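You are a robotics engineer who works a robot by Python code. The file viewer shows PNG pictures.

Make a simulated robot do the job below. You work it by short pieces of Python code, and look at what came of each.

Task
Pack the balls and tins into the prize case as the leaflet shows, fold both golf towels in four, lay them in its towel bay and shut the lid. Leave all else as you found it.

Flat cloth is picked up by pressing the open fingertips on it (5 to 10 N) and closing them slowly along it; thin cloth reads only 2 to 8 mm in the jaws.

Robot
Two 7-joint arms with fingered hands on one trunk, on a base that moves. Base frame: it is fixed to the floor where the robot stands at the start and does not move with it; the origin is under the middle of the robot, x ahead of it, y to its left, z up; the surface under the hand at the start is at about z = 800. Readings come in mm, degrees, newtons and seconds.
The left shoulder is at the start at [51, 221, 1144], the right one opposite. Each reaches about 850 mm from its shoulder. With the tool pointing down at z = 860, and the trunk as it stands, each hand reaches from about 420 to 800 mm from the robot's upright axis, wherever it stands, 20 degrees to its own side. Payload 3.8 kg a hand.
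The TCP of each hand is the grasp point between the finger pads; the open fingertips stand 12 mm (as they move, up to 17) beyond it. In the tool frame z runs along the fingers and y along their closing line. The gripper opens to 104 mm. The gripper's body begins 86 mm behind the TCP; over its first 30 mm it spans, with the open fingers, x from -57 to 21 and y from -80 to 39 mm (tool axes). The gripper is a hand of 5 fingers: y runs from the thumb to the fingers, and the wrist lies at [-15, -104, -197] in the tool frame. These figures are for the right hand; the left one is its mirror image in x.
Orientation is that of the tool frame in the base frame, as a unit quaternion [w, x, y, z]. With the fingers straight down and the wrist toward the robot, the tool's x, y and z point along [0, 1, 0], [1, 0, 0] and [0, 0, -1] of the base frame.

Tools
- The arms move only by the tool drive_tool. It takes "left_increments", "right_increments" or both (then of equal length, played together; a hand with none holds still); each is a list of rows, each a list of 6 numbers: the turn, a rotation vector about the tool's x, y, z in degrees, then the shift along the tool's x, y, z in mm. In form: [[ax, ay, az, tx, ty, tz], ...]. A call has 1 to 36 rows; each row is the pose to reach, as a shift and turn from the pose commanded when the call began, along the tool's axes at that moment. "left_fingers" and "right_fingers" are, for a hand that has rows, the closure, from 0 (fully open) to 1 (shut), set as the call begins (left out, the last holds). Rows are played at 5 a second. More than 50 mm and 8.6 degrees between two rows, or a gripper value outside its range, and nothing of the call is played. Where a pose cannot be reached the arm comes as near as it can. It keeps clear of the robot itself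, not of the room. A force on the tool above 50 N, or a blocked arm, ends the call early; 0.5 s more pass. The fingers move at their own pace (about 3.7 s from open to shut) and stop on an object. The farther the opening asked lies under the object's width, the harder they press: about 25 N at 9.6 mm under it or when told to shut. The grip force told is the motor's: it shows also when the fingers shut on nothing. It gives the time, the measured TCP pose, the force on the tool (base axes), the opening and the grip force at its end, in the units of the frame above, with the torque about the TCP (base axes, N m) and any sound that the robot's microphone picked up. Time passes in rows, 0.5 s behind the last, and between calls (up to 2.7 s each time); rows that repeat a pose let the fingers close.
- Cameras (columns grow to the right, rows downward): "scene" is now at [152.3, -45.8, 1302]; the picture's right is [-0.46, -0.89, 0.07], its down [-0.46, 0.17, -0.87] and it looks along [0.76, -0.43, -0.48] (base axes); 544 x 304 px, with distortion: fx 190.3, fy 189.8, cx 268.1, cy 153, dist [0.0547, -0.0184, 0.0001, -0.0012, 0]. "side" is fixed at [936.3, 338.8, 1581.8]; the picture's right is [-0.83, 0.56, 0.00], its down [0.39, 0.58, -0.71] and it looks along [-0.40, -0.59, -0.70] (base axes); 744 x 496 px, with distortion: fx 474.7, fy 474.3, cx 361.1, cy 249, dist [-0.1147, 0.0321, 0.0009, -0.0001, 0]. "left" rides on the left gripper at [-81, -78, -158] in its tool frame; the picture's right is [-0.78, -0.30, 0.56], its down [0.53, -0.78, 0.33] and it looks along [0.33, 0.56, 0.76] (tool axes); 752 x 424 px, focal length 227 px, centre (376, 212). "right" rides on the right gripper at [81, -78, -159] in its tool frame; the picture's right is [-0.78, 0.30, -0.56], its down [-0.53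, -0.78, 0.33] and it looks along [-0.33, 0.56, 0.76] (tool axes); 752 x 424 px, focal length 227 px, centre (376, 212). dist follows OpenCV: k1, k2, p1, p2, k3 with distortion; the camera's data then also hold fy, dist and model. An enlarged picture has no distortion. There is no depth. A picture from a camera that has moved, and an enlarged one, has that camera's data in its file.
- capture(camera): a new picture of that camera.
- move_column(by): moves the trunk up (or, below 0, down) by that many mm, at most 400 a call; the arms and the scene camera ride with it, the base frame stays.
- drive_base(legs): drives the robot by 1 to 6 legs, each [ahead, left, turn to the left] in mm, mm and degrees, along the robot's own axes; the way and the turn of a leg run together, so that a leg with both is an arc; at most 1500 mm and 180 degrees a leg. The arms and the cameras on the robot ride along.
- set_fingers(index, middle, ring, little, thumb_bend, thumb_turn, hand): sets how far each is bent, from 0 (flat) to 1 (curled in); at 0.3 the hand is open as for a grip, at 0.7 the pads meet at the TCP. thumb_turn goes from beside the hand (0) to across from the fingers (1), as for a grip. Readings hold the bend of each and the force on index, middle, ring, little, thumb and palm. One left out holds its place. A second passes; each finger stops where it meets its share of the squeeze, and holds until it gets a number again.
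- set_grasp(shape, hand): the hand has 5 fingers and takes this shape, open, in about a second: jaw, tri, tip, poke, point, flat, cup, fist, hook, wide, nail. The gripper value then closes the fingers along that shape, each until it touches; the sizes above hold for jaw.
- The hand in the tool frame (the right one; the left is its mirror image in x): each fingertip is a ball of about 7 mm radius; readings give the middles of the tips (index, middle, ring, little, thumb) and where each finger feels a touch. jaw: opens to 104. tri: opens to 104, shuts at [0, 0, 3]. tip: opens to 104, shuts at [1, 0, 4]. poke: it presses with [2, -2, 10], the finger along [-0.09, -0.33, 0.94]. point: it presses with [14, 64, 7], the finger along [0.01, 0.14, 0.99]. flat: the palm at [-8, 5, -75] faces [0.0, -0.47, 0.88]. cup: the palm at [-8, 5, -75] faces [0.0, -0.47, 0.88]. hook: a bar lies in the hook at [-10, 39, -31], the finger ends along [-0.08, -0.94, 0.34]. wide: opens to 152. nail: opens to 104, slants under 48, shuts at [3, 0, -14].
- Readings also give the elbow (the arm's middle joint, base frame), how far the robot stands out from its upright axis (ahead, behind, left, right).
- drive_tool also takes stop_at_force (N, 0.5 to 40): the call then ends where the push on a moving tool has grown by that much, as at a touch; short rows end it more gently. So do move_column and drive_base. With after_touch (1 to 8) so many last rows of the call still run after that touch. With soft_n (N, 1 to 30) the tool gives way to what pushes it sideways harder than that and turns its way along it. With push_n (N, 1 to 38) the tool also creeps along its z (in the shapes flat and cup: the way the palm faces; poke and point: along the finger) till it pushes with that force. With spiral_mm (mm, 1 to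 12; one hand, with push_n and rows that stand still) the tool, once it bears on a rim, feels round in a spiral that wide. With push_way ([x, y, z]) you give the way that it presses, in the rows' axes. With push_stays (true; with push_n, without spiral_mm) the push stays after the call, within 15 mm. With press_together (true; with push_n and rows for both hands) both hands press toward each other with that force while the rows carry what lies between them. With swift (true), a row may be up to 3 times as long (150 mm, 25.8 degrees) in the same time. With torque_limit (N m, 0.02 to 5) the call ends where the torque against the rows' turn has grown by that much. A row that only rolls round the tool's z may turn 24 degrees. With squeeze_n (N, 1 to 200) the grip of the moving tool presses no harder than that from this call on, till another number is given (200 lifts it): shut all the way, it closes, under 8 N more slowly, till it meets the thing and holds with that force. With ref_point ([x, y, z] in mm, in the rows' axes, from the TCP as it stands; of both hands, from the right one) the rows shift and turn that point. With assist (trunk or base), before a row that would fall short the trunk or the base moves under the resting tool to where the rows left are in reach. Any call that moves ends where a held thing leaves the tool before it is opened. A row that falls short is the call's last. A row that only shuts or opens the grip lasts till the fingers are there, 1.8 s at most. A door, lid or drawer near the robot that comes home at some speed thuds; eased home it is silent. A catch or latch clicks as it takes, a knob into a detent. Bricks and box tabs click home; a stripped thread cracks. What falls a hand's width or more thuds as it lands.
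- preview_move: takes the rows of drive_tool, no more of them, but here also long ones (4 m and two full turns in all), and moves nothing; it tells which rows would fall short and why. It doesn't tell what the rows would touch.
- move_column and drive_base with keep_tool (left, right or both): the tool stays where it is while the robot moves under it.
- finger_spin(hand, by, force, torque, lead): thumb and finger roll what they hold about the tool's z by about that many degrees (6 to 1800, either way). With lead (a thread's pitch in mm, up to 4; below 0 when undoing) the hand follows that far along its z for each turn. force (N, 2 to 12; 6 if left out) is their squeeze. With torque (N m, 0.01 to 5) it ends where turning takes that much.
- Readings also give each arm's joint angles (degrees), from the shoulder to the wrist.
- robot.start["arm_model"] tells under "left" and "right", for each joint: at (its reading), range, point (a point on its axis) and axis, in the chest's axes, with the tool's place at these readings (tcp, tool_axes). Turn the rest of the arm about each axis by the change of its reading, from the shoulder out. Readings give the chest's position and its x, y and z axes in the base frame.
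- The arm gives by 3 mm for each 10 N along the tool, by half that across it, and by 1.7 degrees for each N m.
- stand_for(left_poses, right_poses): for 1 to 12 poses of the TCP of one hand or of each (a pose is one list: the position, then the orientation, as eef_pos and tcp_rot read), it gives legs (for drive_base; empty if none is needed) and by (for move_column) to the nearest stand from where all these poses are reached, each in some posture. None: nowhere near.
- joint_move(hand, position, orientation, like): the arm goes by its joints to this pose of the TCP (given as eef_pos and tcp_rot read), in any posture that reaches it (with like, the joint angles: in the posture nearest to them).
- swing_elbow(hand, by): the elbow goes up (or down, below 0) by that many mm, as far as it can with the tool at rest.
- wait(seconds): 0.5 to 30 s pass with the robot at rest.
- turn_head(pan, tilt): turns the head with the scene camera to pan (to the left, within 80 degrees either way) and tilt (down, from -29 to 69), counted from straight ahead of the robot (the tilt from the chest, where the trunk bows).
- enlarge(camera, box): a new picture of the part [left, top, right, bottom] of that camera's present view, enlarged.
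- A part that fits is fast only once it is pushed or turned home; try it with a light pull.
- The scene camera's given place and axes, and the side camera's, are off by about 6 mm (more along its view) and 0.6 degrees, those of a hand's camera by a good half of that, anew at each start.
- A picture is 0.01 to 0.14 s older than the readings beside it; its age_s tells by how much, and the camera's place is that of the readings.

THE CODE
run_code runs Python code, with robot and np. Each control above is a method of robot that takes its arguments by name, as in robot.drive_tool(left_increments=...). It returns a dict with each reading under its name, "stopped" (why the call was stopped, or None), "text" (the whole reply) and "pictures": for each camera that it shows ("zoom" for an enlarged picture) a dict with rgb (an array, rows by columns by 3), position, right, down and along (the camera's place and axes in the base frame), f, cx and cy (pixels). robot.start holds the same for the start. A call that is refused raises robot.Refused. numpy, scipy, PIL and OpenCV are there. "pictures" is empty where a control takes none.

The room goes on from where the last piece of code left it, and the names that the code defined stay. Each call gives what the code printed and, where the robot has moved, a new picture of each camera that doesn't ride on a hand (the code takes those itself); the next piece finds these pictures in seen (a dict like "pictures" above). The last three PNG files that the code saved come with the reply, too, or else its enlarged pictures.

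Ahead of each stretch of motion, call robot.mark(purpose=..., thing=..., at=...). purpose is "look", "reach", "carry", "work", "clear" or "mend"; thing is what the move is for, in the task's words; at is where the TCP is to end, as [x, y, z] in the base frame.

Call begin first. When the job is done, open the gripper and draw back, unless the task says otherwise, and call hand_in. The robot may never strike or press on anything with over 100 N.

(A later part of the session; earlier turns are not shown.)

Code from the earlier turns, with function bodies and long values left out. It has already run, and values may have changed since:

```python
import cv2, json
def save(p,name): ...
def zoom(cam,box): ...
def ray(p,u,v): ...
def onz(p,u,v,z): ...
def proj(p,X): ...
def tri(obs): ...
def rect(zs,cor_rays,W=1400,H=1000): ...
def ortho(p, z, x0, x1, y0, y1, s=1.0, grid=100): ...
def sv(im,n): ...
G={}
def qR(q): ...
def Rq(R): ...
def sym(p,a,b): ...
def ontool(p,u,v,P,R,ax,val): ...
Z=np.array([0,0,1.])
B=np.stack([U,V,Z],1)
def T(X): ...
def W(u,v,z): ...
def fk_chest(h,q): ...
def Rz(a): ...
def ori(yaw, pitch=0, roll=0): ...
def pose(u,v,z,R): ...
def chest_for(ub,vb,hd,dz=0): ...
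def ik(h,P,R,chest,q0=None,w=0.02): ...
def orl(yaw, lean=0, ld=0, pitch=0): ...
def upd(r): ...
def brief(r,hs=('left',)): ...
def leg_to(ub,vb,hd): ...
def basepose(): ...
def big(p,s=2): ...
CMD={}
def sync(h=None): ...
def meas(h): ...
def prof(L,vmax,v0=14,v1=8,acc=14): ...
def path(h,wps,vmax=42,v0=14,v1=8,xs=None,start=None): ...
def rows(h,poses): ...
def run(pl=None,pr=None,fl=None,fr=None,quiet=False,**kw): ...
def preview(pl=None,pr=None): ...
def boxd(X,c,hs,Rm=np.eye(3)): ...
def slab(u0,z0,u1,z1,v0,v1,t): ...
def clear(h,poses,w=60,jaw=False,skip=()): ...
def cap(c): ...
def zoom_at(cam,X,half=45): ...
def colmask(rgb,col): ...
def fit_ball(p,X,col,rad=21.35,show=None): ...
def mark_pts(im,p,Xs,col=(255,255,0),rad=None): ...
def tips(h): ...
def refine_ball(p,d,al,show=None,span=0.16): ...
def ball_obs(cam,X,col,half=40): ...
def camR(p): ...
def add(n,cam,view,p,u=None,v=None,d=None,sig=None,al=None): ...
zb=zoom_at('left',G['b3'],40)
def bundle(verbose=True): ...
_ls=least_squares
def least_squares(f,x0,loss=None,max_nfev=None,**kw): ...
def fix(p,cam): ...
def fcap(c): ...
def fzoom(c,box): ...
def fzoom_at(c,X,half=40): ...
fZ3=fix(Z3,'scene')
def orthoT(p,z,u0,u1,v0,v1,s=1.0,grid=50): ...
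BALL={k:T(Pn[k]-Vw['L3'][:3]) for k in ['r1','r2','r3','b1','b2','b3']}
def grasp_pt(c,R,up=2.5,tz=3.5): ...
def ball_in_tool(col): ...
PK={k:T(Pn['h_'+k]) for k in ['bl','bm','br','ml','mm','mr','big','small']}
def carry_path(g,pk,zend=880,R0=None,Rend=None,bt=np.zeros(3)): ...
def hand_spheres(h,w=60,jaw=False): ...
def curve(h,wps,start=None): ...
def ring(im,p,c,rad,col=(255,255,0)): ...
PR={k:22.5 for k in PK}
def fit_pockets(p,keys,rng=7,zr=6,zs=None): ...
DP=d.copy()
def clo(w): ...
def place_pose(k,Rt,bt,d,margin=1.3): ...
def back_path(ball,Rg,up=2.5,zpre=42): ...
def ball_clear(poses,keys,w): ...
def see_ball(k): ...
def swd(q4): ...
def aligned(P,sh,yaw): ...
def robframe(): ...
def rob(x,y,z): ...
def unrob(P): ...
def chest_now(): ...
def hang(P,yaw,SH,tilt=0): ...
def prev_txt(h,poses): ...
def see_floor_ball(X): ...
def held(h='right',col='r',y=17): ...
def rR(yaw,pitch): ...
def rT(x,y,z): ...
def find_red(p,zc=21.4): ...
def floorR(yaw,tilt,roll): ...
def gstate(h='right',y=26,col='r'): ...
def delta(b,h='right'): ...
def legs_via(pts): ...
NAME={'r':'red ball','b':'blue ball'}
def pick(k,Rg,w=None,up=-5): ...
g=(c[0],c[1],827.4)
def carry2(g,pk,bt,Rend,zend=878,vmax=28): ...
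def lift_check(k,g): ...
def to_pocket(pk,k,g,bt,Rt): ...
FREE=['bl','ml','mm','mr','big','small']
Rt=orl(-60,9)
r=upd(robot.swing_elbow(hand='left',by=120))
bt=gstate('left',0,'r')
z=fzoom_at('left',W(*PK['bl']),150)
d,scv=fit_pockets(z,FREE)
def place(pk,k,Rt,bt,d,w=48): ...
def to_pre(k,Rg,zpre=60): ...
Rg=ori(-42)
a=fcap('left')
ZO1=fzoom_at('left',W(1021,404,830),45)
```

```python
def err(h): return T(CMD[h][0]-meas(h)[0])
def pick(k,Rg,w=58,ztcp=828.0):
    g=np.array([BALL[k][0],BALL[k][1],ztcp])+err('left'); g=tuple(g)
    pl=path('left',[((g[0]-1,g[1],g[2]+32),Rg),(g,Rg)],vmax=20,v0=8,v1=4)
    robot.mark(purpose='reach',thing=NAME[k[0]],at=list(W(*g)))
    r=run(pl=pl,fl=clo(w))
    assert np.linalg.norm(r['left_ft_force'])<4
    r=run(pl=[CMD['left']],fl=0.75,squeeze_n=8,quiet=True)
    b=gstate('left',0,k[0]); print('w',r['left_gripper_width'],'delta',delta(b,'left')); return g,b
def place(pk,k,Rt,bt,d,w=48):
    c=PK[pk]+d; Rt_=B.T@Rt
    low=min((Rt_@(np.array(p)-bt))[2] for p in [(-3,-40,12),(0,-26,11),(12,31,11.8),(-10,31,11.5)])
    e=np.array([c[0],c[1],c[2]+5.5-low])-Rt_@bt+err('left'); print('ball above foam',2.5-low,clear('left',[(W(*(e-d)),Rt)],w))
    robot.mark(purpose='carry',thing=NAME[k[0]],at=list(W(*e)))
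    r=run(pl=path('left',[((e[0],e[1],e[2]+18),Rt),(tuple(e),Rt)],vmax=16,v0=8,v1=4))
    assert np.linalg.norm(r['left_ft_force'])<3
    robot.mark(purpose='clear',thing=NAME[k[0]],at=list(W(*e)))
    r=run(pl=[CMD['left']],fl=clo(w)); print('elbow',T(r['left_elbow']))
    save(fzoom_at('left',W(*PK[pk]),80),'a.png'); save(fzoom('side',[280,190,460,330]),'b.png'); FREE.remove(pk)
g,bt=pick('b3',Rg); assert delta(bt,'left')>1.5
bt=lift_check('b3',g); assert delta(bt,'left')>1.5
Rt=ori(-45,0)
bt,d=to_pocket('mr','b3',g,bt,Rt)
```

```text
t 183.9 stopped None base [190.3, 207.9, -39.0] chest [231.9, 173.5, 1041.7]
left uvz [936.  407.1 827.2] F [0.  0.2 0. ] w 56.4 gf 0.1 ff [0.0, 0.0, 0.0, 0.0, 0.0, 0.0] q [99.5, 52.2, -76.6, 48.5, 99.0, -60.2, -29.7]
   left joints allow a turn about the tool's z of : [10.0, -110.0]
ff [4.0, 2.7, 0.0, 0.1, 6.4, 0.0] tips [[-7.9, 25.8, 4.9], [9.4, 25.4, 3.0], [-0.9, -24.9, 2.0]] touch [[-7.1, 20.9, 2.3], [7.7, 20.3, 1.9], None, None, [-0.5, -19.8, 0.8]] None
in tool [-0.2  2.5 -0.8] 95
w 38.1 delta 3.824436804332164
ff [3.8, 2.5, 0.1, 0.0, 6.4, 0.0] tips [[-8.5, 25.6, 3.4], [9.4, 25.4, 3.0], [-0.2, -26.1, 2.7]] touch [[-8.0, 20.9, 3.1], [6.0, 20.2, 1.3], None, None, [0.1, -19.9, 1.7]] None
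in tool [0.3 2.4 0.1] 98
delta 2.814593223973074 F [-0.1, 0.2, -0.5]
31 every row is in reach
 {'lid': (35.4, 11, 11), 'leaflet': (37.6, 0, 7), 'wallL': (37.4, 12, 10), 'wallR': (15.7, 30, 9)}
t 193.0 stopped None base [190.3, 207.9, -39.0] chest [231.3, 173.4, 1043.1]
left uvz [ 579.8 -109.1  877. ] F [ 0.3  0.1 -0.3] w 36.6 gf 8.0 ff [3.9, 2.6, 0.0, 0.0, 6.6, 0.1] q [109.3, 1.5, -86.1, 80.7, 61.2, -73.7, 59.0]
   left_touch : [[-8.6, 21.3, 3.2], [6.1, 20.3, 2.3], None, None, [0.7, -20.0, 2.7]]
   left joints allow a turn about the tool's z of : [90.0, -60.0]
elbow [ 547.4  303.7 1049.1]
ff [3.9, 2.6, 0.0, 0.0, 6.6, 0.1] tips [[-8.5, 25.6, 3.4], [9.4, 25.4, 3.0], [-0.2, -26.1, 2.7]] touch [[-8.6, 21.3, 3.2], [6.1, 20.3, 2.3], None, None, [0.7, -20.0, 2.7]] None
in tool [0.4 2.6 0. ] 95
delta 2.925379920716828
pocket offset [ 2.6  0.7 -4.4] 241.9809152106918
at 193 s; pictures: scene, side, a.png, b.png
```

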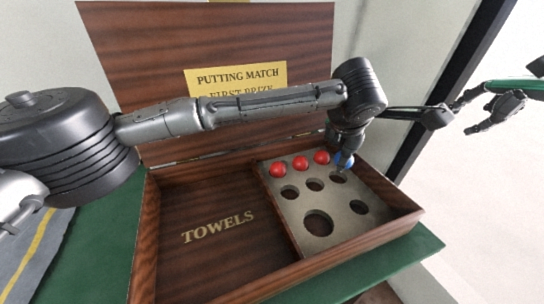

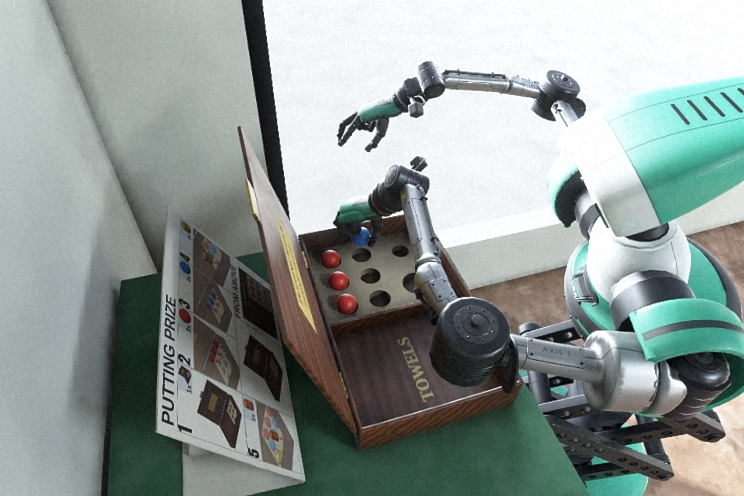

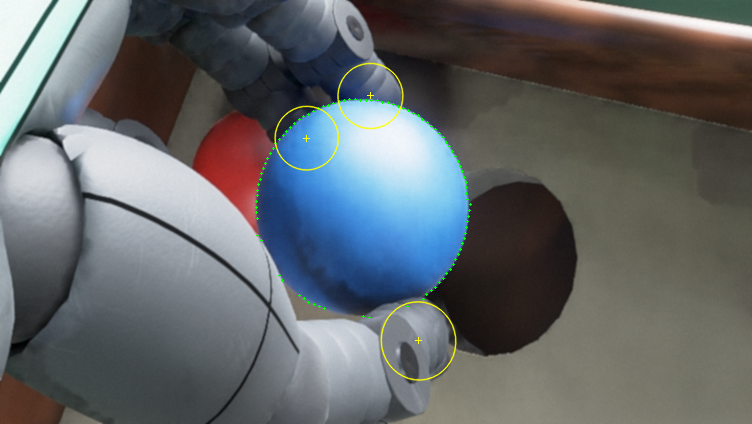

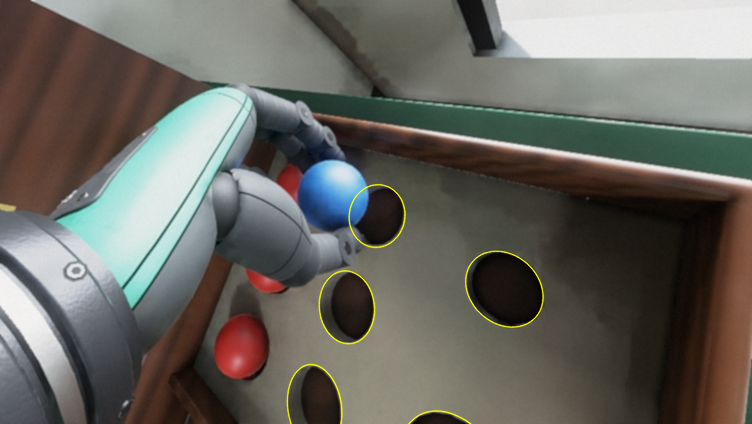

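```python
place('mr','b3',Rt,bt,d)
Rg=ori(-38)
to_pre('b2',Rg)
ZO2=fzoom_at('left',W(1021,404,830),45); save(ZO2,'c.png')
```

```text
ball above foam 14.475379920716827 {'wallR': (6.7, 0, 8), 'table': (34.2, 0, 10)}
t 194.2 stopped None base [190.3, 207.9, -39.0] chest [231.3, 173.6, 1043.1]
left uvz [ 576.9 -107.1  839.8] F [ 0.1  0.1 -0.2] w 36.6 gf 8.1 ff [3.9, 2.6, 0.0, 0.0, 6.6, 0.0] q [105.8, 2.2, -88.5, 82.3, 57.3, -71.5, 61.5]
   left_touch : [[-8.1, 20.7, 3.0], [5.6, 20.3, 2.2], None, None, [-0.3, -20.2, 2.3]]
   left joints allow a turn about the tool's z of : [90.0, -60.0]
t 195.7 stopped None base [190.3, 207.9, -39.0] chest [231.3, 173.6, 1043.1]
left uvz [ 577.1 -106.9  840.2] F [0.1 0.1 0.2] w 47.1 gf 0.1 ff [0.0, 0.0, 0.0, 0.0, 0.0, 0.1] q [105.8, 2.2, -88.4, 82.3, 57.4, -71.5, 61.4]
   left_mean force : [0.1, 0.15, -0.02]
   right_mean force : [-0.33, -0.29, -0.55]
   left joints allow a turn about the tool's z of : [90.0, -60.0]
elbow [ 548.6  306.4 1030.1]
22 every row is in reach
 {'lid': (35.3, 12, 11), 'wallR': (11.6, 0, 9)}
t 200.6 stopped None base [190.3, 207.9, -39.0] chest [231.9, 173.0, 1041.3]
left uvz [925.8 473.1 884.4] F [ 0.1 -0.5  0.2] w 47.7 gf 0.1 ff [0.0, 0.0, 0.0, 0.1, 0.0, 0.0] q [105.4, 59.4, -76.4, 50.8, 98.5, -66.6, -28.7]
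   left joints allow a turn about the tool's z of : [20.0, -120.0]
elbow [ 529.7  587.1 1034. ]
b2 seen [935.3 473.6 826.4] expected [935.4 473.2 826.2] 116
at 201 s; pictures: scene, side, a.png, b.png, c.png
```

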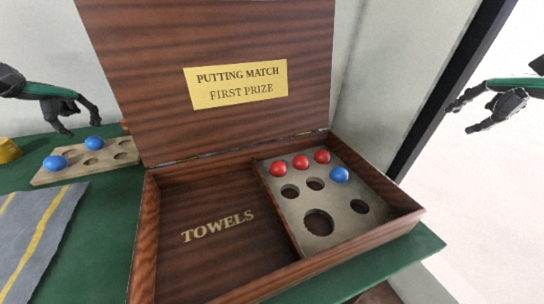

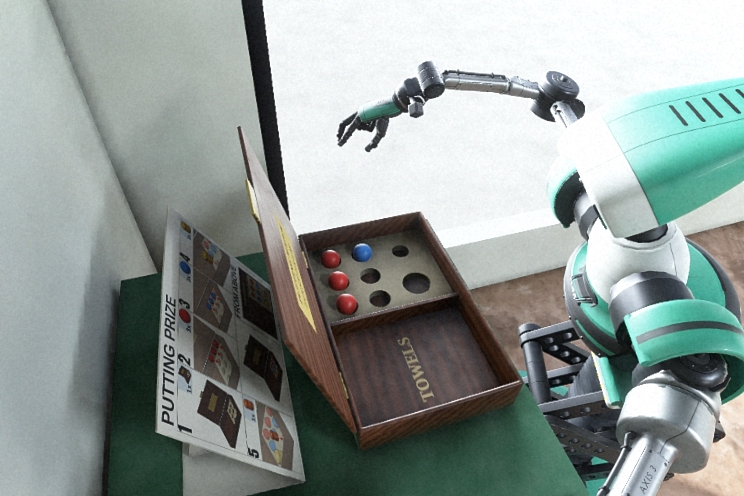

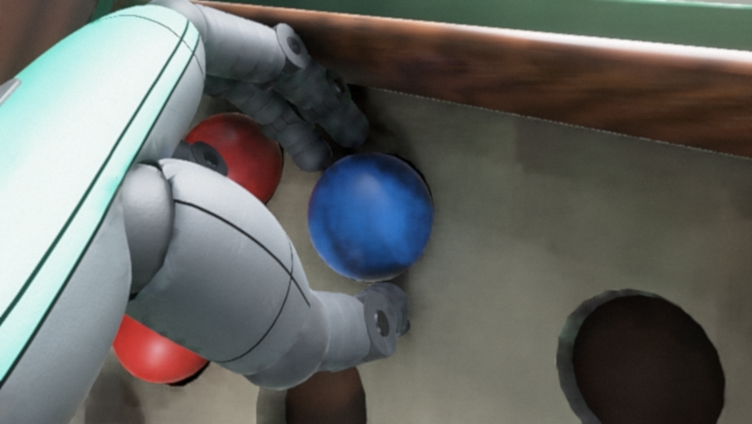

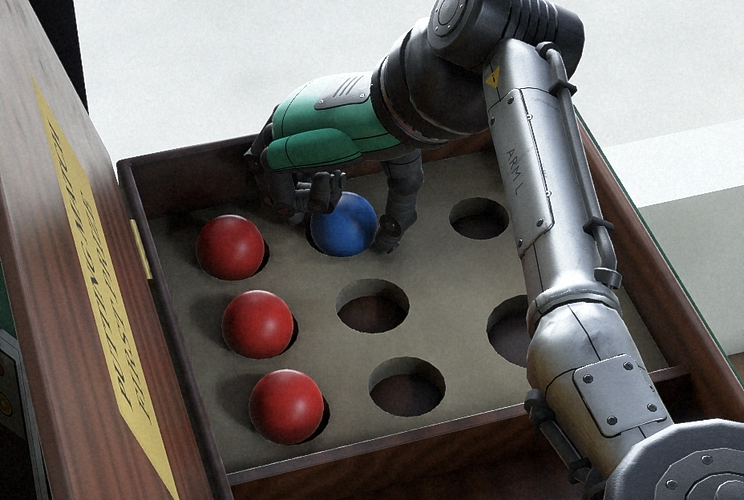

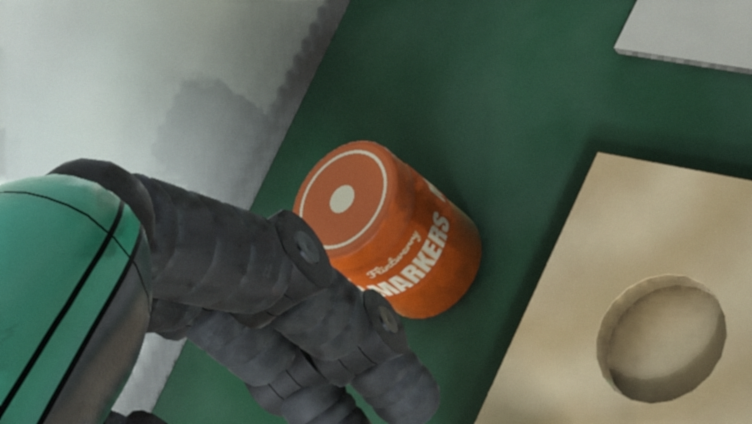

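```python
DP=np.array([2.0,0.5,-4.3])
g,bt=pick('b2',Rg); assert delta(bt,'left')>1.5
bt=lift_check('b2',g); assert delta(bt,'left')>1.5
bt,d=to_pocket('mm','b2',g,bt,Rt); assert np.abs(d-DP).max()<4
place('mm','b2',Rt,bt,d)
Rg=ori(-30)
to_pre('b1',Rg)
ZY1=fzoom_at('left',W(990,700,830),50); save(ZY1,'c.png')
```

```text
t 201.8 stopped None base [190.3, 207.9, -39.0] chest [231.7, 173.3, 1041.3]
left uvz [934.9 473.3 827.8] F [0.2 0.1 0. ] w 57.0 gf 0.1 ff [0.0, 0.0, 0.0, 0.0, 0.1, 0.0] q [98.6, 57.4, -75.0, 47.2, 100.0, -61.1, -32.4]
   left joints allow a turn about the tool's z of : [10.0, -110.0]
ff [3.9, 3.1, 0.0, 0.0, 6.7, 0.0] tips [[-7.6, 25.8, 3.6], [7.8, 24.8, 2.9], [-0.2, -26.4, 3.1]] touch [[-6.8, 21.3, 2.6], [5.8, 20.5, 2.7], None, None, [-0.9, -20.0, 1.7]] None
in tool [0.1 2.1 0.6] 98
w 37.8 delta 2.55142457108745
ff [3.9, 3.0, 0.0, 0.1, 6.7, 0.0] tips [[-7.6, 25.8, 3.6], [7.8, 24.8, 2.9], [-0.2, -26.4, 3.1]] touch [[-7.1, 21.1, 2.8], [6.2, 19.8, 2.7], None, None, [-0.3, -20.1, 2.7]] None
in tool [0.5 2.2 1. ] 97
delta 2.1410110022869038 F [0.2, 0.0, -0.3]
28 every row is in reach
 {'lid': (31.3, 11, 11), 'wallL': (37.4, 12, 10)}
t 210.5 stopped None base [190.3, 207.9, -39.0] chest [231.4, 173.9, 1043.4]
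left uvz [577.7 -41.7 876.8] F [-0.1  0.6 -0.2] w 36.3 gf 7.9 ff [3.3, 3.0, 0.0, 0.1, 6.6, 0.0] q [107.6, 14.6, -84.5, 98.1, 59.8, -77.0, 62.2]
   left_touch : [[-6.6, 19.6, 3.3], [7.0, 19.0, 2.0], None, None, [0.2, -20.1, 2.4]]
   left joints allow a turn about the tool's z of : [130.0, -100.0]
elbow [ 569.3  366.5 1040.9]
ff [3.3, 3.0, 0.0, 0.1, 6.6, 0.0] tips [[-9.0, 25.5, 3.9], [9.1, 24.2, 3.3], [-0.2, -26.4, 3.1]] touch [[-6.6, 19.6, 3.3], [7.0, 19.0, 2.0], None, None, [0.2, -20.1, 2.4]] None
in tool [0.7 1.9 1.4] 95
delta 1.945814460828317
pocket offset [ 2.1  0.2 -4.6] 245.37482694332476
ball above foam 13.095814460828317 {'table': (34.9, 0, 10)}
t 211.6 stopped None base [190.3, 207.9, -39.0] chest [231.3, 173.8, 1043.4]
left uvz [576.9 -43.1 840.6] F [ 0.1  0.8 -0.3] w 36.3 gf 8.3 ff [3.5, 3.2, 0.1, 0.1, 6.6, 0.1] q [104.3, 14.6, -87.0, 98.4, 55.6, -74.7, 63.8]
   left_touch : [[-7.0, 20.1, 2.5], [7.0, 19.3, 2.0], None, None, [-0.2, -20.7, 2.3]]
   left joints allow a turn about the tool's z of : [130.0, -100.0]
t 213.1 stopped None base [190.3, 207.9, -39.0] chest [231.4, 173.8, 1043.4]
left uvz [576.2 -42.8 840.1] F [0.2 0.2 0.2] w 47.4 gf 0.1 ff [0.1, 0.0, 0.1, 0.0, 0.0, 0.0] q [104.2, 14.6, -87.0, 98.6, 55.6, -74.7, 63.9]
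   left_mean force : [0.13, 0.28, 0.09]
   right_mean force : [-0.61, -0.24, -0.61]
   left joints allow a turn about the tool's z of : [130.0, -100.0]
elbow [ 569.1  366.5 1023.1]
20 every row is in reach
 {}
t 217.8 stopped None base [190.3, 207.9, -39.0] chest [231.2, 173.8, 1042.4]
left uvz [859.9 539.2 884.2] F [0.  0.2 0.3] w 47.4 gf 0.0 ff [0.1, 0.1, 0.0, 0.0, 0.0, 0.0] q [98.0, 79.8, -71.3, 74.9, 95.7, -64.1, -16.0]
   left joints allow a turn about the tool's z of : [50.0, -150.0]
elbow [ 458.2  663.6 1029.1]
b1 seen [869.1 539.2 825.6] expected [869.5 539.8 825.5] 120
at 218 s; pictures: scene, side, a.png, b.png, c.png
```

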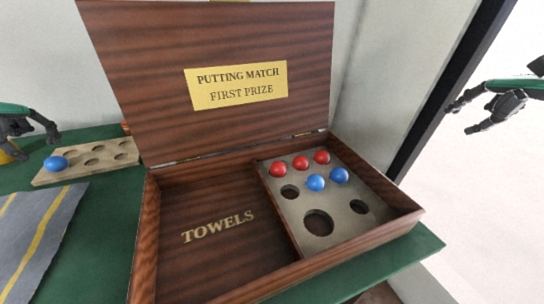

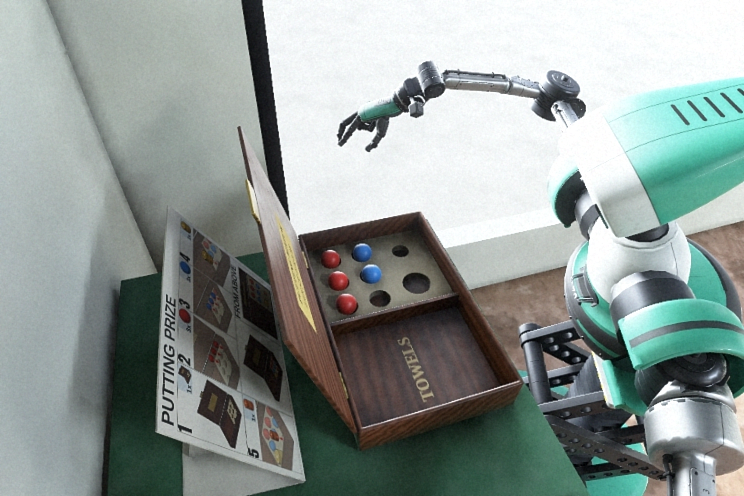

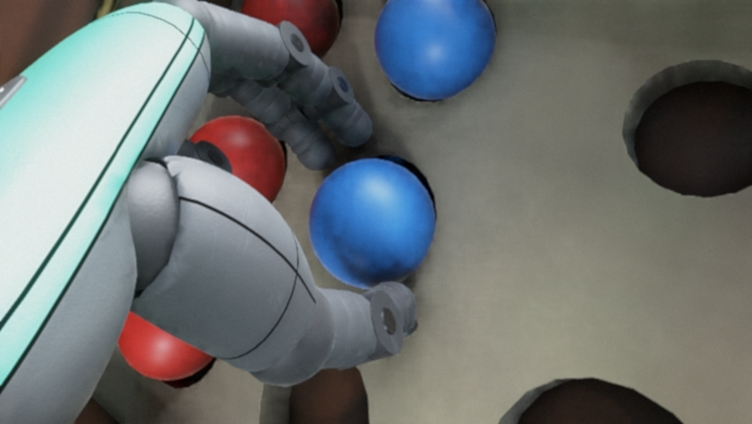

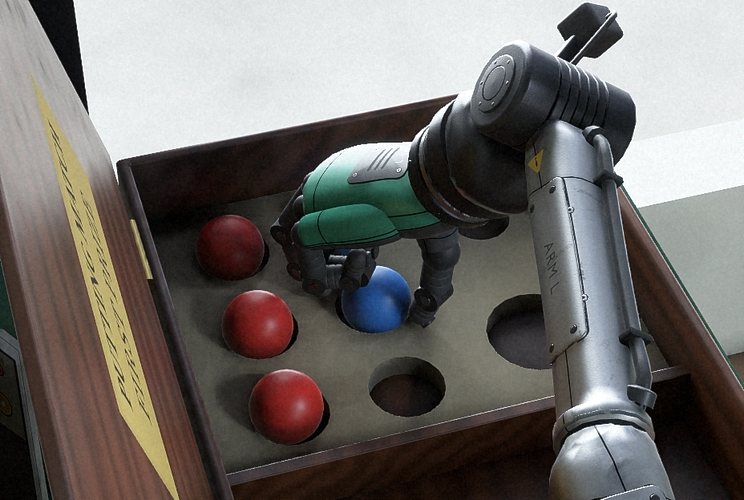

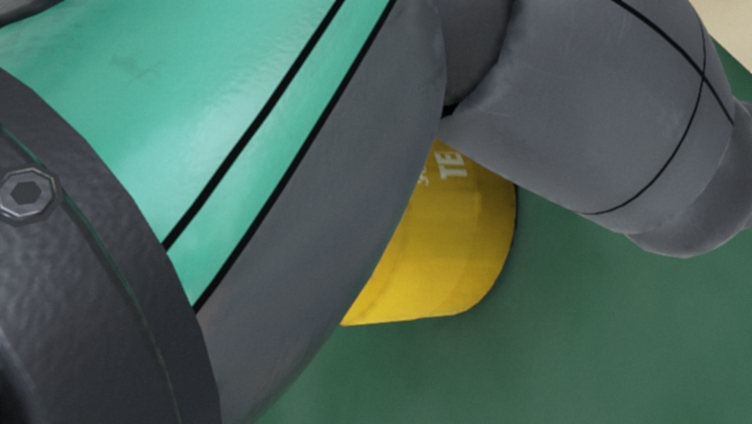

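```python
g,bt=pick('b1',Rg,ztcp=827.5); assert delta(bt,'left')>1.5
bt=lift_check('b1',g); assert delta(bt,'left')>1.5
bt,d=to_pocket('ml','b1',g,bt,Rt); assert np.abs(d-DP).max()<4
place('ml','b1',Rt,bt,d)
X,e=tri([(ZO1,339,203),(ZO2,342,199),(fix(zb,'left'),175,163),(fZ3,857/2-.25,159/2-.25)]); OT=T(X); print('orange top',OT,e)
def cyl(im,p,c,rad,z0,z1):
    ring(im,p,(c[0],c[1],z1),rad); ring(im,p,(c[0],c[1],z0),rad,(0,255,255))
ims=[]
for p in (ZO2,fix(zb,'left')):
    im=p['rgb'].copy(); cyl(im,p,OT,17.5,800,OT[2]); ims.append(im)
im=fZ3['rgb'].copy(); cyl(im,fZ3,OT,17.5,800,OT[2]); cyl(im,fZ3,T(G['ytop']),28.5,800,850.5)
sv(np.concatenate(ims,0),'b.png'); sv(big({'rgb':im}),'c.png')
```

```text
t 219.1 stopped None base [190.3, 207.9, -39.0] chest [231.9, 173.3, 1041.2]
left uvz [869.  539.3 827.8] F [0.2 0.4 0.1] w 55.8 gf 0.2 ff [0.0, 0.0, 0.0, 0.1, 0.0, 0.1] q [99.1, 79.1, -81.6, 72.9, 99.6, -55.3, -18.7]
   left joints allow a turn about the tool's z of : [40.0, -140.0]
ff [4.0, 3.2, 0.1, 0.1, 6.7, 0.0] tips [[-7.7, 26.7, 4.0], [9.7, 23.9, 4.7], [0.1, -25.6, 3.1]] touch [[-6.9, 21.0, 1.9], [7.1, 19.1, 2.0], None, None, [-1.3, -20.3, 2.1]] None
in tool [-0.6  2.3  0.6] 97
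w 37.2 delta 3.0974086588198824
ff [3.7, 3.1, 0.0, 0.0, 6.7, 0.0] tips [[-7.7, 26.7, 4.0], [9.7, 23.9, 4.7], [0.1, -25.6, 3.1]] touch [[-7.3, 21.2, 2.0], [6.7, 19.7, 2.9], None, None, [-0.1, -20.7, 2.2]] None
in tool [-0.1  2.3  1. ] 81
delta 2.736433297862963 F [0.2, 0.3, -0.6]
25 every row is in reach
 {'lid': (37.7, 10, 11), 'wallL': (38.4, 11, 10)}
t 227.2 stopped None base [190.3, 207.9, -39.0] chest [231.5, 173.5, 1042.1]
left uvz [577.7  24.  876.6] F [ 0.   0.5 -0.4] w 37.2 gf 8.1 ff [3.8, 3.1, 0.1, 0.1, 6.6, 0.0] q [106.0, 27.0, -82.3, 111.8, 60.2, -79.0, 62.2]
   left_touch : [[-7.1, 20.6, 2.6], [6.6, 18.6, 1.8], None, None, [-0.1, -20.6, 2.4]]
   left joints allow a turn about the tool's z of : [190.0, -140.0]
elbow [ 576.3  429.6 1033. ]
ff [3.8, 3.1, 0.1, 0.1, 6.6, 0.0] tips [[-7.7, 26.7, 4.0], [9.7, 23.9, 4.7], [0.1, -25.6, 3.1]] touch [[-7.1, 20.6, 2.6], [6.6, 18.6, 1.8], None, None, [-0.1, -20.6, 2.4]] None
in tool [-0.2  2.2  0.8] 98
delta 2.909700486667507
pocket offset [ 1.8 -0.2 -6. ] 193.13348605542086
ball above foam 13.684700486667507 {'table': (34.6, 0, 10)}
t 228.4 stopped None base [190.3, 207.9, -39.0] chest [231.4, 173.5, 1042.1]
left uvz [577.4  23.7 838. ] F [ 0.2  0.2 -0.9] w 36.3 gf 5.5 ff [2.1, 2.5, 0.1, 0.0, 4.4, 0.0] q [102.2, 27.4, -85.0, 112.3, 55.1, -76.4, 63.7]
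   left_touch : [[-6.4, 20.2, 2.6], [6.6, 19.2, 1.6], None, None, [0.2, -21.3, 1.4]]
   left joints allow a turn about the tool's z of : [200.0, -140.0]
t 229.9 stopped None base [190.3, 207.9, -39.0] chest [231.4, 173.5, 1042.1]
left uvz [577.4  23.6 838.3] F [ 0.1 -0.1 -0.2] w 48.0 gf 0.0 ff [0.1, 0.0, 0.0, 0.0, 0.0, 0.0] q [102.2, 27.3, -85.0, 112.3, 55.1, -76.4, 63.7]
   left_mean force : [0.1, 0.05, -0.34]
   right_mean force : [-0.3, -0.4, -0.95]
   left joints allow a turn about the tool's z of : [200.0, -140.0]
elbow [ 575.5  431.8 1013. ]
orange top [1020.9  403.8  846.6] [0.1, 0.7, 0.2, 0.4]
at 230 s; pictures: scene, side, a.png, b.png, c.png
```

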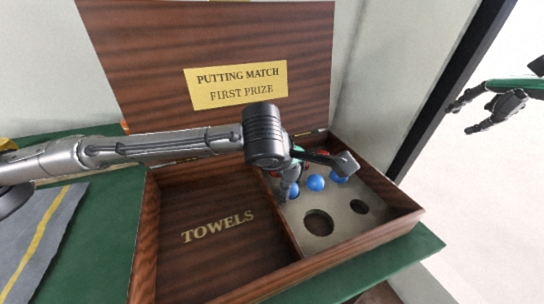

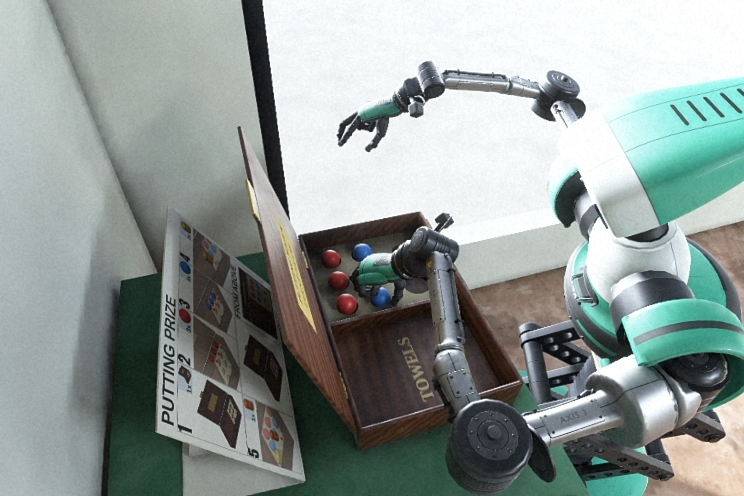

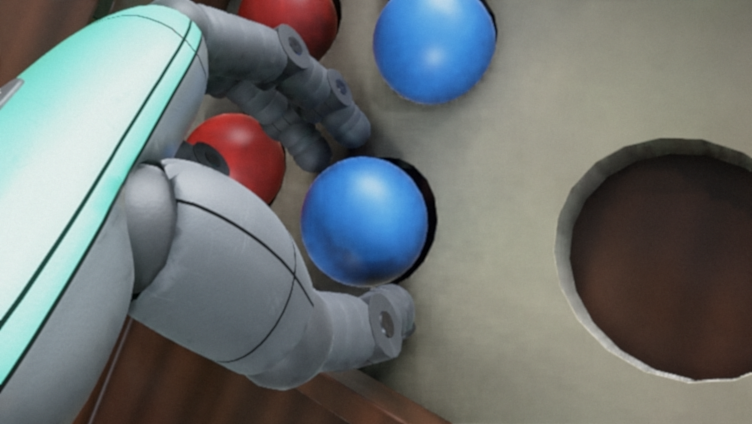

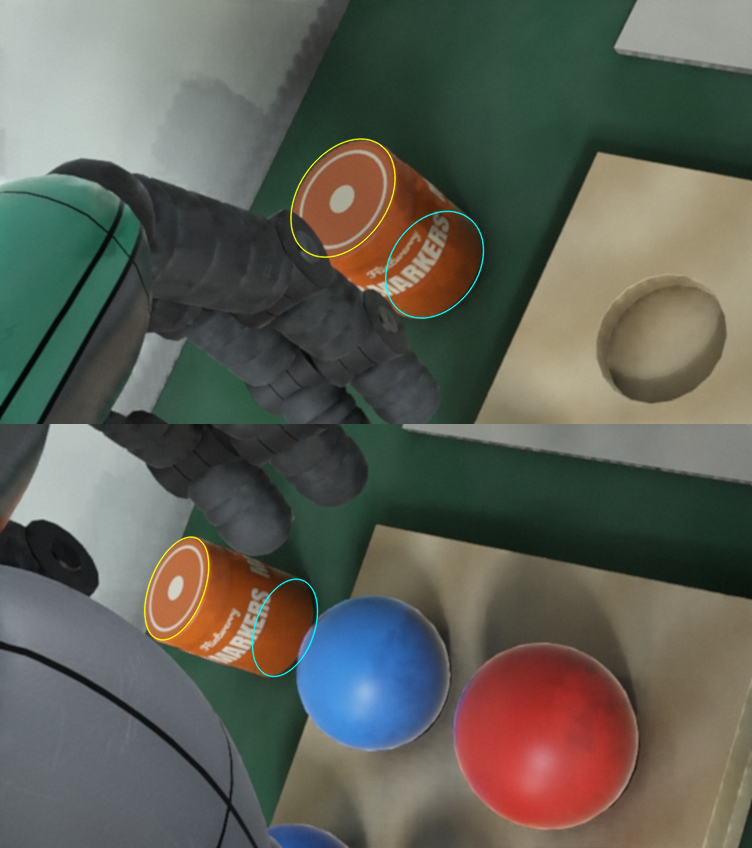

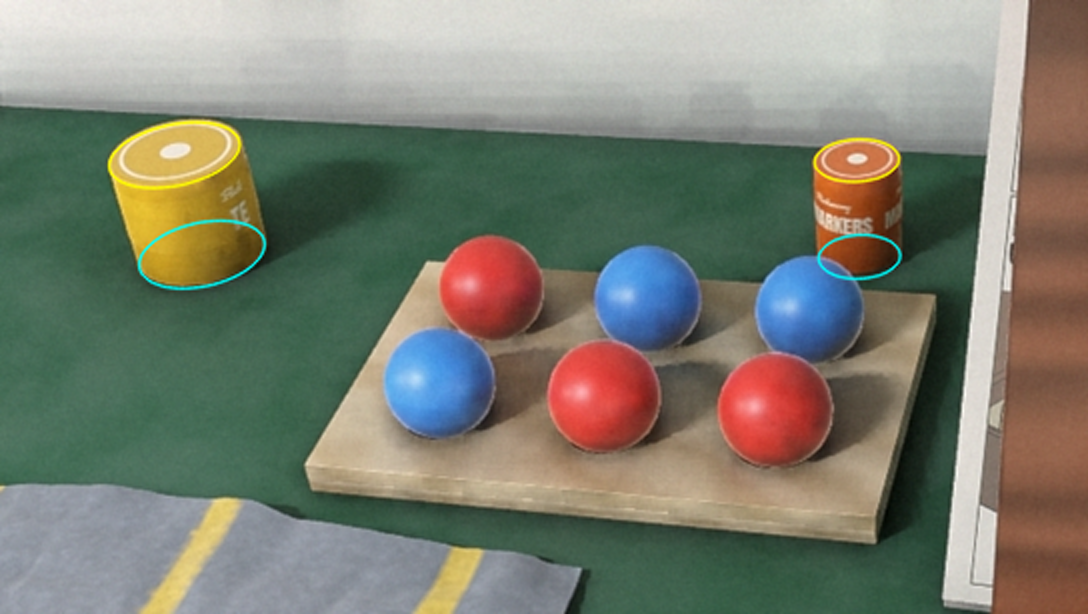

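```python
YT=T(G['ytop'])
def chest_at(ub,vb,hd):
    C,CA=chest_now(); o,Rb=robframe(); Rn=B@Rz(hd); return W(ub,vb,0)+Rn@Rb.T@(C-o), Rn@Rb.T@CA
ch=chest_at(122,320,-45)
for n,u,v,z_,R in [('ytin',YT[0],YT[1],839,ori(25)),('otin',OT[0],OT[1],837,ori(-22)),('otin30',OT[0],OT[1],837,ori(-30)),('big',489,3,850,ori(-55)),('small',490,-97,850,ori(-55))]:
    q,e,m,el=ik('left',W(u,v,z_),R,ch); print(n,q,round(e,1),round(m),el,clear('left',[(W(u,v,z_),R)],70 if n in('ytin','big') else 48))
c=T(CMD['left'][0])
pl=path('left',[((c[0]-2,c[1]+2,c[2]+48),None),((590,170,945),ori(-35))],vmax=40,v0=10)
pr=path('right',[((430,-240,1000),ori(-20,5))],xs=np.linspace(0,1,len(pl)+1)[1:]); preview(pl,pr)
robot.mark(purpose='clear',thing='blue ball',at=list(pl[-1][0]))
r=run(pl=pl,pr=pr)
robot.mark(purpose='reach',thing='yellow tin',at=list(W(YT[0],YT[1],839)))
r=upd(robot.drive_base(legs=[leg_to(122,320,-45)])); brief(r,('left','right')); sync(); print(basepose())
```

```text
ytin [ 55.5  91.4 -40.6  39.   78.8 -55.   22.2] 0.0 37 [ 566.6  600.6 1035.9] {'table': (28.0, 0, 10)}
otin [ 78.5  71.9 -44.7  49.   74.6 -61.2  -5.3] 0.0 47 [610.  527.1 997.6] {'leaflet': (-7.1, 0, 6), 'table': (26.0, 0, 10)}
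otin30 [ 79.4  69.2 -40.8  43.3  77.5 -63.5 -18.8] 0.0 41 [614.3 516.1 995.6] {'leaflet': (7.6, 0, 6), 'table': (26.0, 0, 10)}
big [110.2  41.7 -90.5 127.3  57.3 -81.2  78.4] 0.0 17 [ 632.   365.7 1046.2] {'wallF': (23.2, 0, 15), 'table': (39.0, 0, 10)}
small [109.1  24.7 -90.  104.8  57.3 -78.4  73.5] 0.0 37 [ 606.1  282.9 1043.6] {'wallF': (28.6, 0, 15), 'wallR': (12.3, 0, 11), 'table': (39.0, 0, 10)}
every row is in reach
left fingertips at the last pose, as now bent (base frame): [[626.0, -50.0, 940.0], [640.0, -39.0, 941.0], [631.0, 0.0, 1001.0], [640.0, 9.0, 1008.0], [595.0, 6.0, 941.0]]
right fingertips at the last pose, as now bent (base frame): [[388.0, -392.0, 1001.0], [379.0, -407.0, 999.0], [312.0, -373.0, 1052.0], [304.0, -380.0, 1059.0], [334.0, -356.0, 995.0]]
t 232.1 stopped None base [190.3, 207.9, -39.0] chest [231.5, 173.3, 1041.7]
left uvz [591.  169.4 943.1] F [-0.   0.1  0. ] w 48.0 gf 0.1 ff [0.0, 0.1, 0.0, 0.1, 0.0, 0.1] q [109.9, 52.7, -71.9, 130.0, 72.3, -87.5, 62.1]
right uvz [ 430.8 -240.4  997.6] F [-0.2 -0.3 -0.6] w 51.1 gf 0.0 ff [0.0, 0.0, 0.1, 0.0, 0.1, 0.1] q [21.9, 81.0, 29.1, 126.1, 80.3, -88.0, 30.7]
   left joints allow a turn about the tool's z of : [210.0, -140.0]
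   right joints allow a turn about the tool's z of : [150.0, -190.0]
t 233.8 stopped None base [213.0, 269.1, -62.3] chest [238.1, 218.7, 1041.6]
left uvz [521.   50.7 943.4] F [0.4 0.  0. ] w 48.0 gf 0.1 ff [0.0, 0.0, 0.0, 0.0, 0.0, 0.0] q [110.0, 52.7, -71.8, 130.0, 72.3, -87.6, 62.2]
right uvz [ 210.6 -260.4  996.8] F [-0.6 -0.2 -0.7] w 51.1 gf 0.1 ff [0.0, 0.0, 0.0, 0.0, 0.0, 0.1] q [21.8, 81.0, 29.1, 126.1, 80.2, -88.0, 30.7]
(np.float64(120.5409540885038), np.float64(321.33111954405103), np.float64(-44.5))
at 234 s; pictures: scene, side
```

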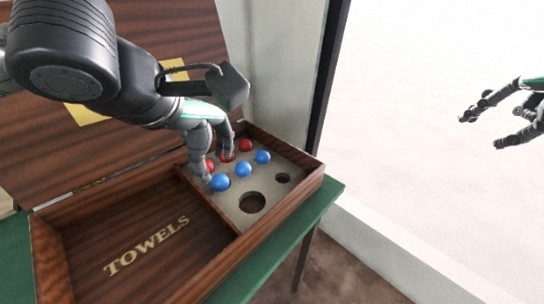

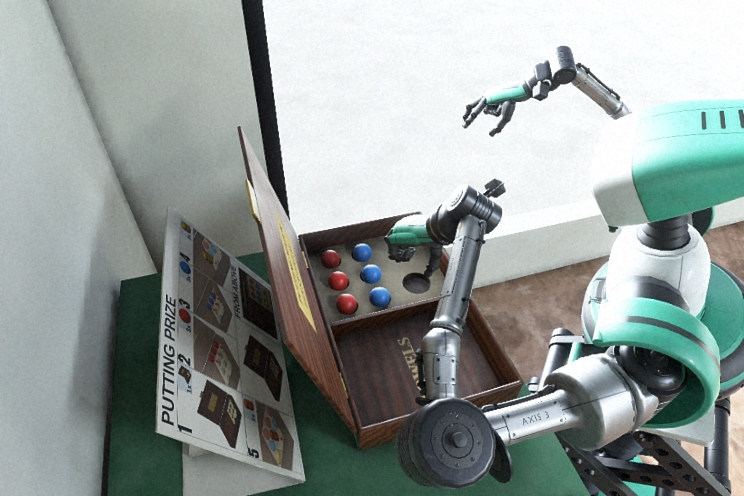

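```python
Rg=ori(22)
pl=path('left',[((615,230,940),ori(-52)),((715,450,925),ori(-28)),((880,640,905),ori(8)),((YT[0]-16,YT[1]-6,893),Rg)],vmax=46,v1=8); t=prev_txt('left',pl); print(len(pl),t[:200],clear('left',pl,74)); assert 'every row' in t
robot.mark(purpose='reach',thing='yellow tin',at=list(W(YT[0],YT[1],839)))
r=run(pl=pl,fl=clo(74)); print('elbow',T(r['left_elbow']),r['left_fingertips'])
ZY2=fzoom_at('left',W(YT[0],YT[1],830),55); im=ZY2['rgb'].copy(); cyl(im,ZY2,YT,28.5,801,YT[2]); sv(im,'a.png'); save(ZY2,'b.png')
```

```text
21 every row is in reach
left fingertips at the last pose, as now bent (base frame): [[1171.0, 356.0, 889.0], [1170.0, 374.0, 890.0], [1131.0, 387.0, 948.0], [1128.0, 398.0, 955.0], [1108.0, 360.0, 890.0 {'lid': (5.8, 7, 12)}
t 239.1 stopped None base [213.0, 269.3, -62.2] chest [238.4, 219.5, 1041.6]
left uvz [974.6 693.1 892.5] F [ 0.   0.  -0.1] w 74.1 gf 0.1 ff [0.0, 0.1, 0.0, 0.0, 0.0, 0.0] q [100.5, 95.5, -71.7, 48.0, 69.7, -64.4, 20.5]
   left joints allow a turn about the tool's z of : [30.0, -50.0]
elbow [ 549.9  619.8 1040.1] [[-8.9, 44.3, 4.1], [9.2, 43.8, 2.6], [25.4, -6.5, -55.1], [35.9, -9.8, -61.5], [-0.3, -44.3, 3.5]]
at 239 s; pictures: scene, side, a.png, b.png
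```

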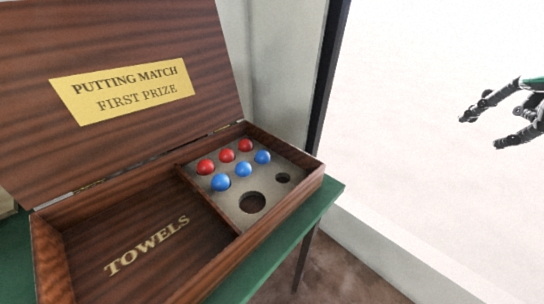

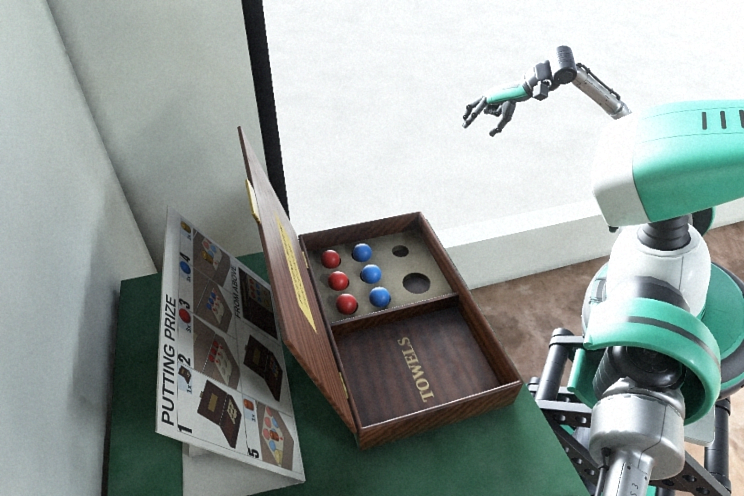

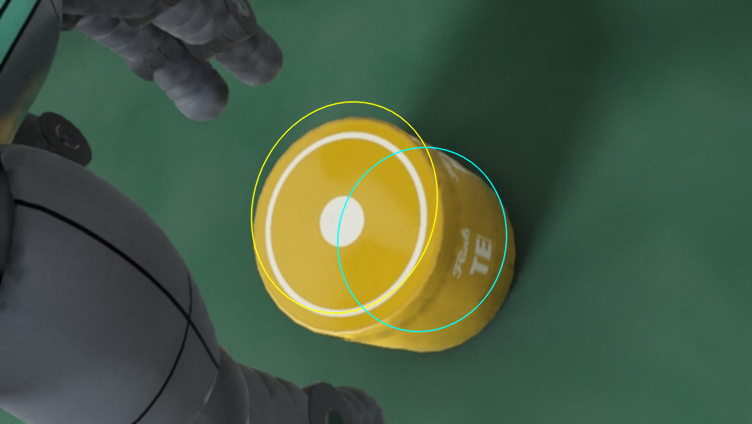

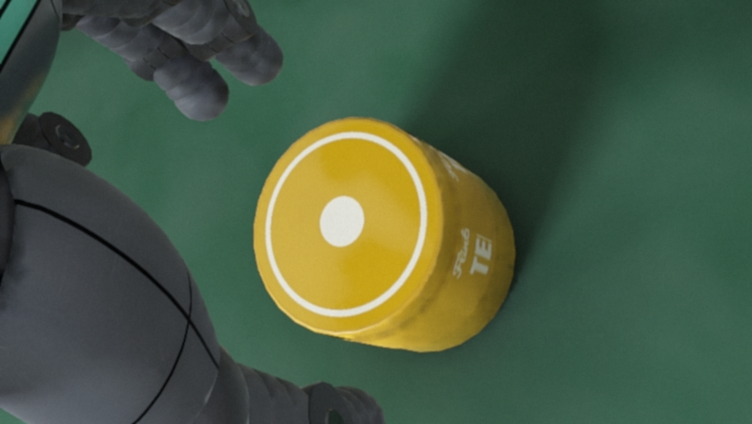

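```python
def white_parts(p,Xc,rad):
    a=p['rgb'].astype(float); mx=a.max(2); mn=a.min(2); sat=(mx-mn)/(mx+1)
    H,Wd=sat.shape; uv=proj(p,Xc)[0]; rp=rad/np.linalg.norm(Xc-p['position'])*p['f']*1.25
    yy,xx=np.mgrid[:H,:Wd]; near=(xx-uv[0])**2+(yy-uv[1])**2<rp**2
    colr=(sat>0.45)&(a[...,0]>a[...,2]*1.6)&near
    lev=np.median(a[...,0][colr]); enc=cv2.morphologyEx(colr.astype('u1'),cv2.MORPH_CLOSE,np.ones((61,61),'u1'))>0
    m=(sat<0.33)&(a[...,0]>0.92*lev)&near&enc
    n,l,st_,c=cv2.connectedComponentsWithStats(m.astype('u1'))
    comps=[i for i in range(1,n) if st_[i,4]>60]
    dot=min(comps,key=lambda i:np.hypot(*(c[i]-uv))+ (0 if st_[i,4]/(st_[i,2]*st_[i,3])>0.6 else 1e3))
    return m&(l!=dot),c[dot]
def fit_lid(p,Xc,rad,rw=None,zfix=None,show=None):
    m,dc=white_parts(p,Xc,rad); yy,xx=np.nonzero(m)
    D=np.array(p['along'])+np.outer((xx-p['cx'])/p['f'],p['right'])+np.outer((yy-p['cy'])/p['f'],p['down']); o=p['position']
    dd=ray(p,*dc); c0=o+dd*(Xc[2]-o[2])/dd[2]
    def rr(c,n):
        X=o+D*((c-o)@n/(D@n))[:,None]; return np.linalg.norm(X-c,axis=1)
    r0=rr(c0,Z); h,e=np.histogram(r0,bins=np.arange(0.6*rad,1.0*rad,0.5)); rm=e[h.argmax()]+.25
    k=np.abs(r0-rm)<0.12*rad; D=D[k]
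    if show is not None: show[yy[k],xx[k]]=(0,0,255)
    if rw is None:
        s=_ls(lambda x:rr(np.array([x[0],x[1],zfix]),Z)-x[2],[c0[0],c0[1],rm],loss='soft_l1',f_scale=0.5); return T([s.x[0],s.x[1],zfix]),s.x[2],T(c0)
    def nn(x): n=B@np.array([x[3],x[4],1.]); return n/np.linalg.norm(n)
    def f(x): return np.concatenate([rr(x[:3],nn(x))-rw,20*np.cross(x[:3]-o,dd)])
    s=_ls(f,[*c0,0,0],loss='soft_l1',f_scale=0.5); return T(s.x[:3]),np.degrees(s.x[3:]),np.std(s.fun[:-3])
im=ZY2['rgb'].copy(); c,RWY,c0=fit_lid(ZY2,W(*YT),28.5,zfix=850.0,show=im); print(c,RWY,c0)
print(fit_lid(ZY2,W(*c),28.5,rw=RWY))
cyl(im,ZY2,c,28.5,801,850); sv(im,'a.png')
co,RWO,c0=fit_lid(ZO2,W(*OT),17.5,zfix=OT[2]); print(co,RWO,c0)
YT=c
g=tuple(np.array([YT[0],YT[1],838.])+err('left'))
pl=path('left',[((g[0]-1,g[1],g[2]+30),Rg),(g,Rg)],vmax=20,v0=8,v1=4); t=prev_txt('left',pl); assert 'every row' in t,t
r=run(pl=pl); assert np.linalg.norm(r['left_ft_force'])<3
r=run(pl=[CMD['left']],fl=0.62,squeeze_n=12); print(r['left_fingertips'])
def tin_in_hand(rad,rw,h=12):
    P,R=meas('left'); X=P+R@np.array([0,0,-h]); z=fzoom_at('left',X,60); im=z['rgb'].copy()
    c,tilt,sd=fit_lid(z,X,rad,rw=rw,show=im); print('lid centre',c,'tilt u,v',tilt,'sd',round(sd,2),'in tool',R.T@(W(*c)-P)); sv(im,'b.png'); return c,tilt
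c,tilt=tin_in_hand(28.5,RWY)
```

```text
[984.8 699.8 850. ] 23.70121098312343 [984.6 699.4 850.5]
(array([984.7, 699.5, 850.4]), array([0.1, 0.2]), np.float64(0.4968854848687411))
[1020.4  404.2  846.6] 14.128368905414133 [1020.4  404.2  846.6]
t 240.3 stopped None base [213.0, 269.3, -62.2] chest [238.5, 219.5, 1041.6]
left uvz [984.8 699.6 838. ] F [ 0.2 -0.2  0. ] w 74.1 gf 0.0 ff [0.0, 0.0, 0.0, 0.0, 0.0, 0.0] q [94.6, 93.1, -78.5, 42.3, 78.9, -54.8, 19.7]
   left joints allow a turn about the tool's z of : [20.0, -40.0]
t 241.6 stopped None base [213.0, 269.3, -62.2] chest [238.5, 219.5, 1041.6]
left uvz [984.5 699.8 838.3] F [ 0.2 -0.  -0.1] w 50.2 gf 11.8 ff [6.3, 5.1, 0.0, 0.1, 11.3, 0.0] q [94.6, 93.2, -78.4, 42.4, 78.9, -54.8, 19.7]
   left_mean force : [0.17, -0.09, -0.06]
   left_touch : [[-6.6, 26.9, 4.9], [7.6, 25.2, 3.0], None, None, [-0.5, -29.4, 3.4]]
   right_mean force : [-0.43, -0.35, -0.66]
   left joints allow a turn about the tool's z of : [20.0, -40.0]
[[-9.5, 32.0, 3.9], [8.4, 31.1, 3.4], [25.4, -6.3, -60.1], [36.7, -7.9, -66.5], [0.0, -34.9, 3.2]]
lid centre [985.5 700.3 851.1] tilt u,v [0.1 0.2] sd 0.47 in tool [  0.1   1.2 -12.8]
at 242 s; pictures: scene, side, a.png, b.png
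```

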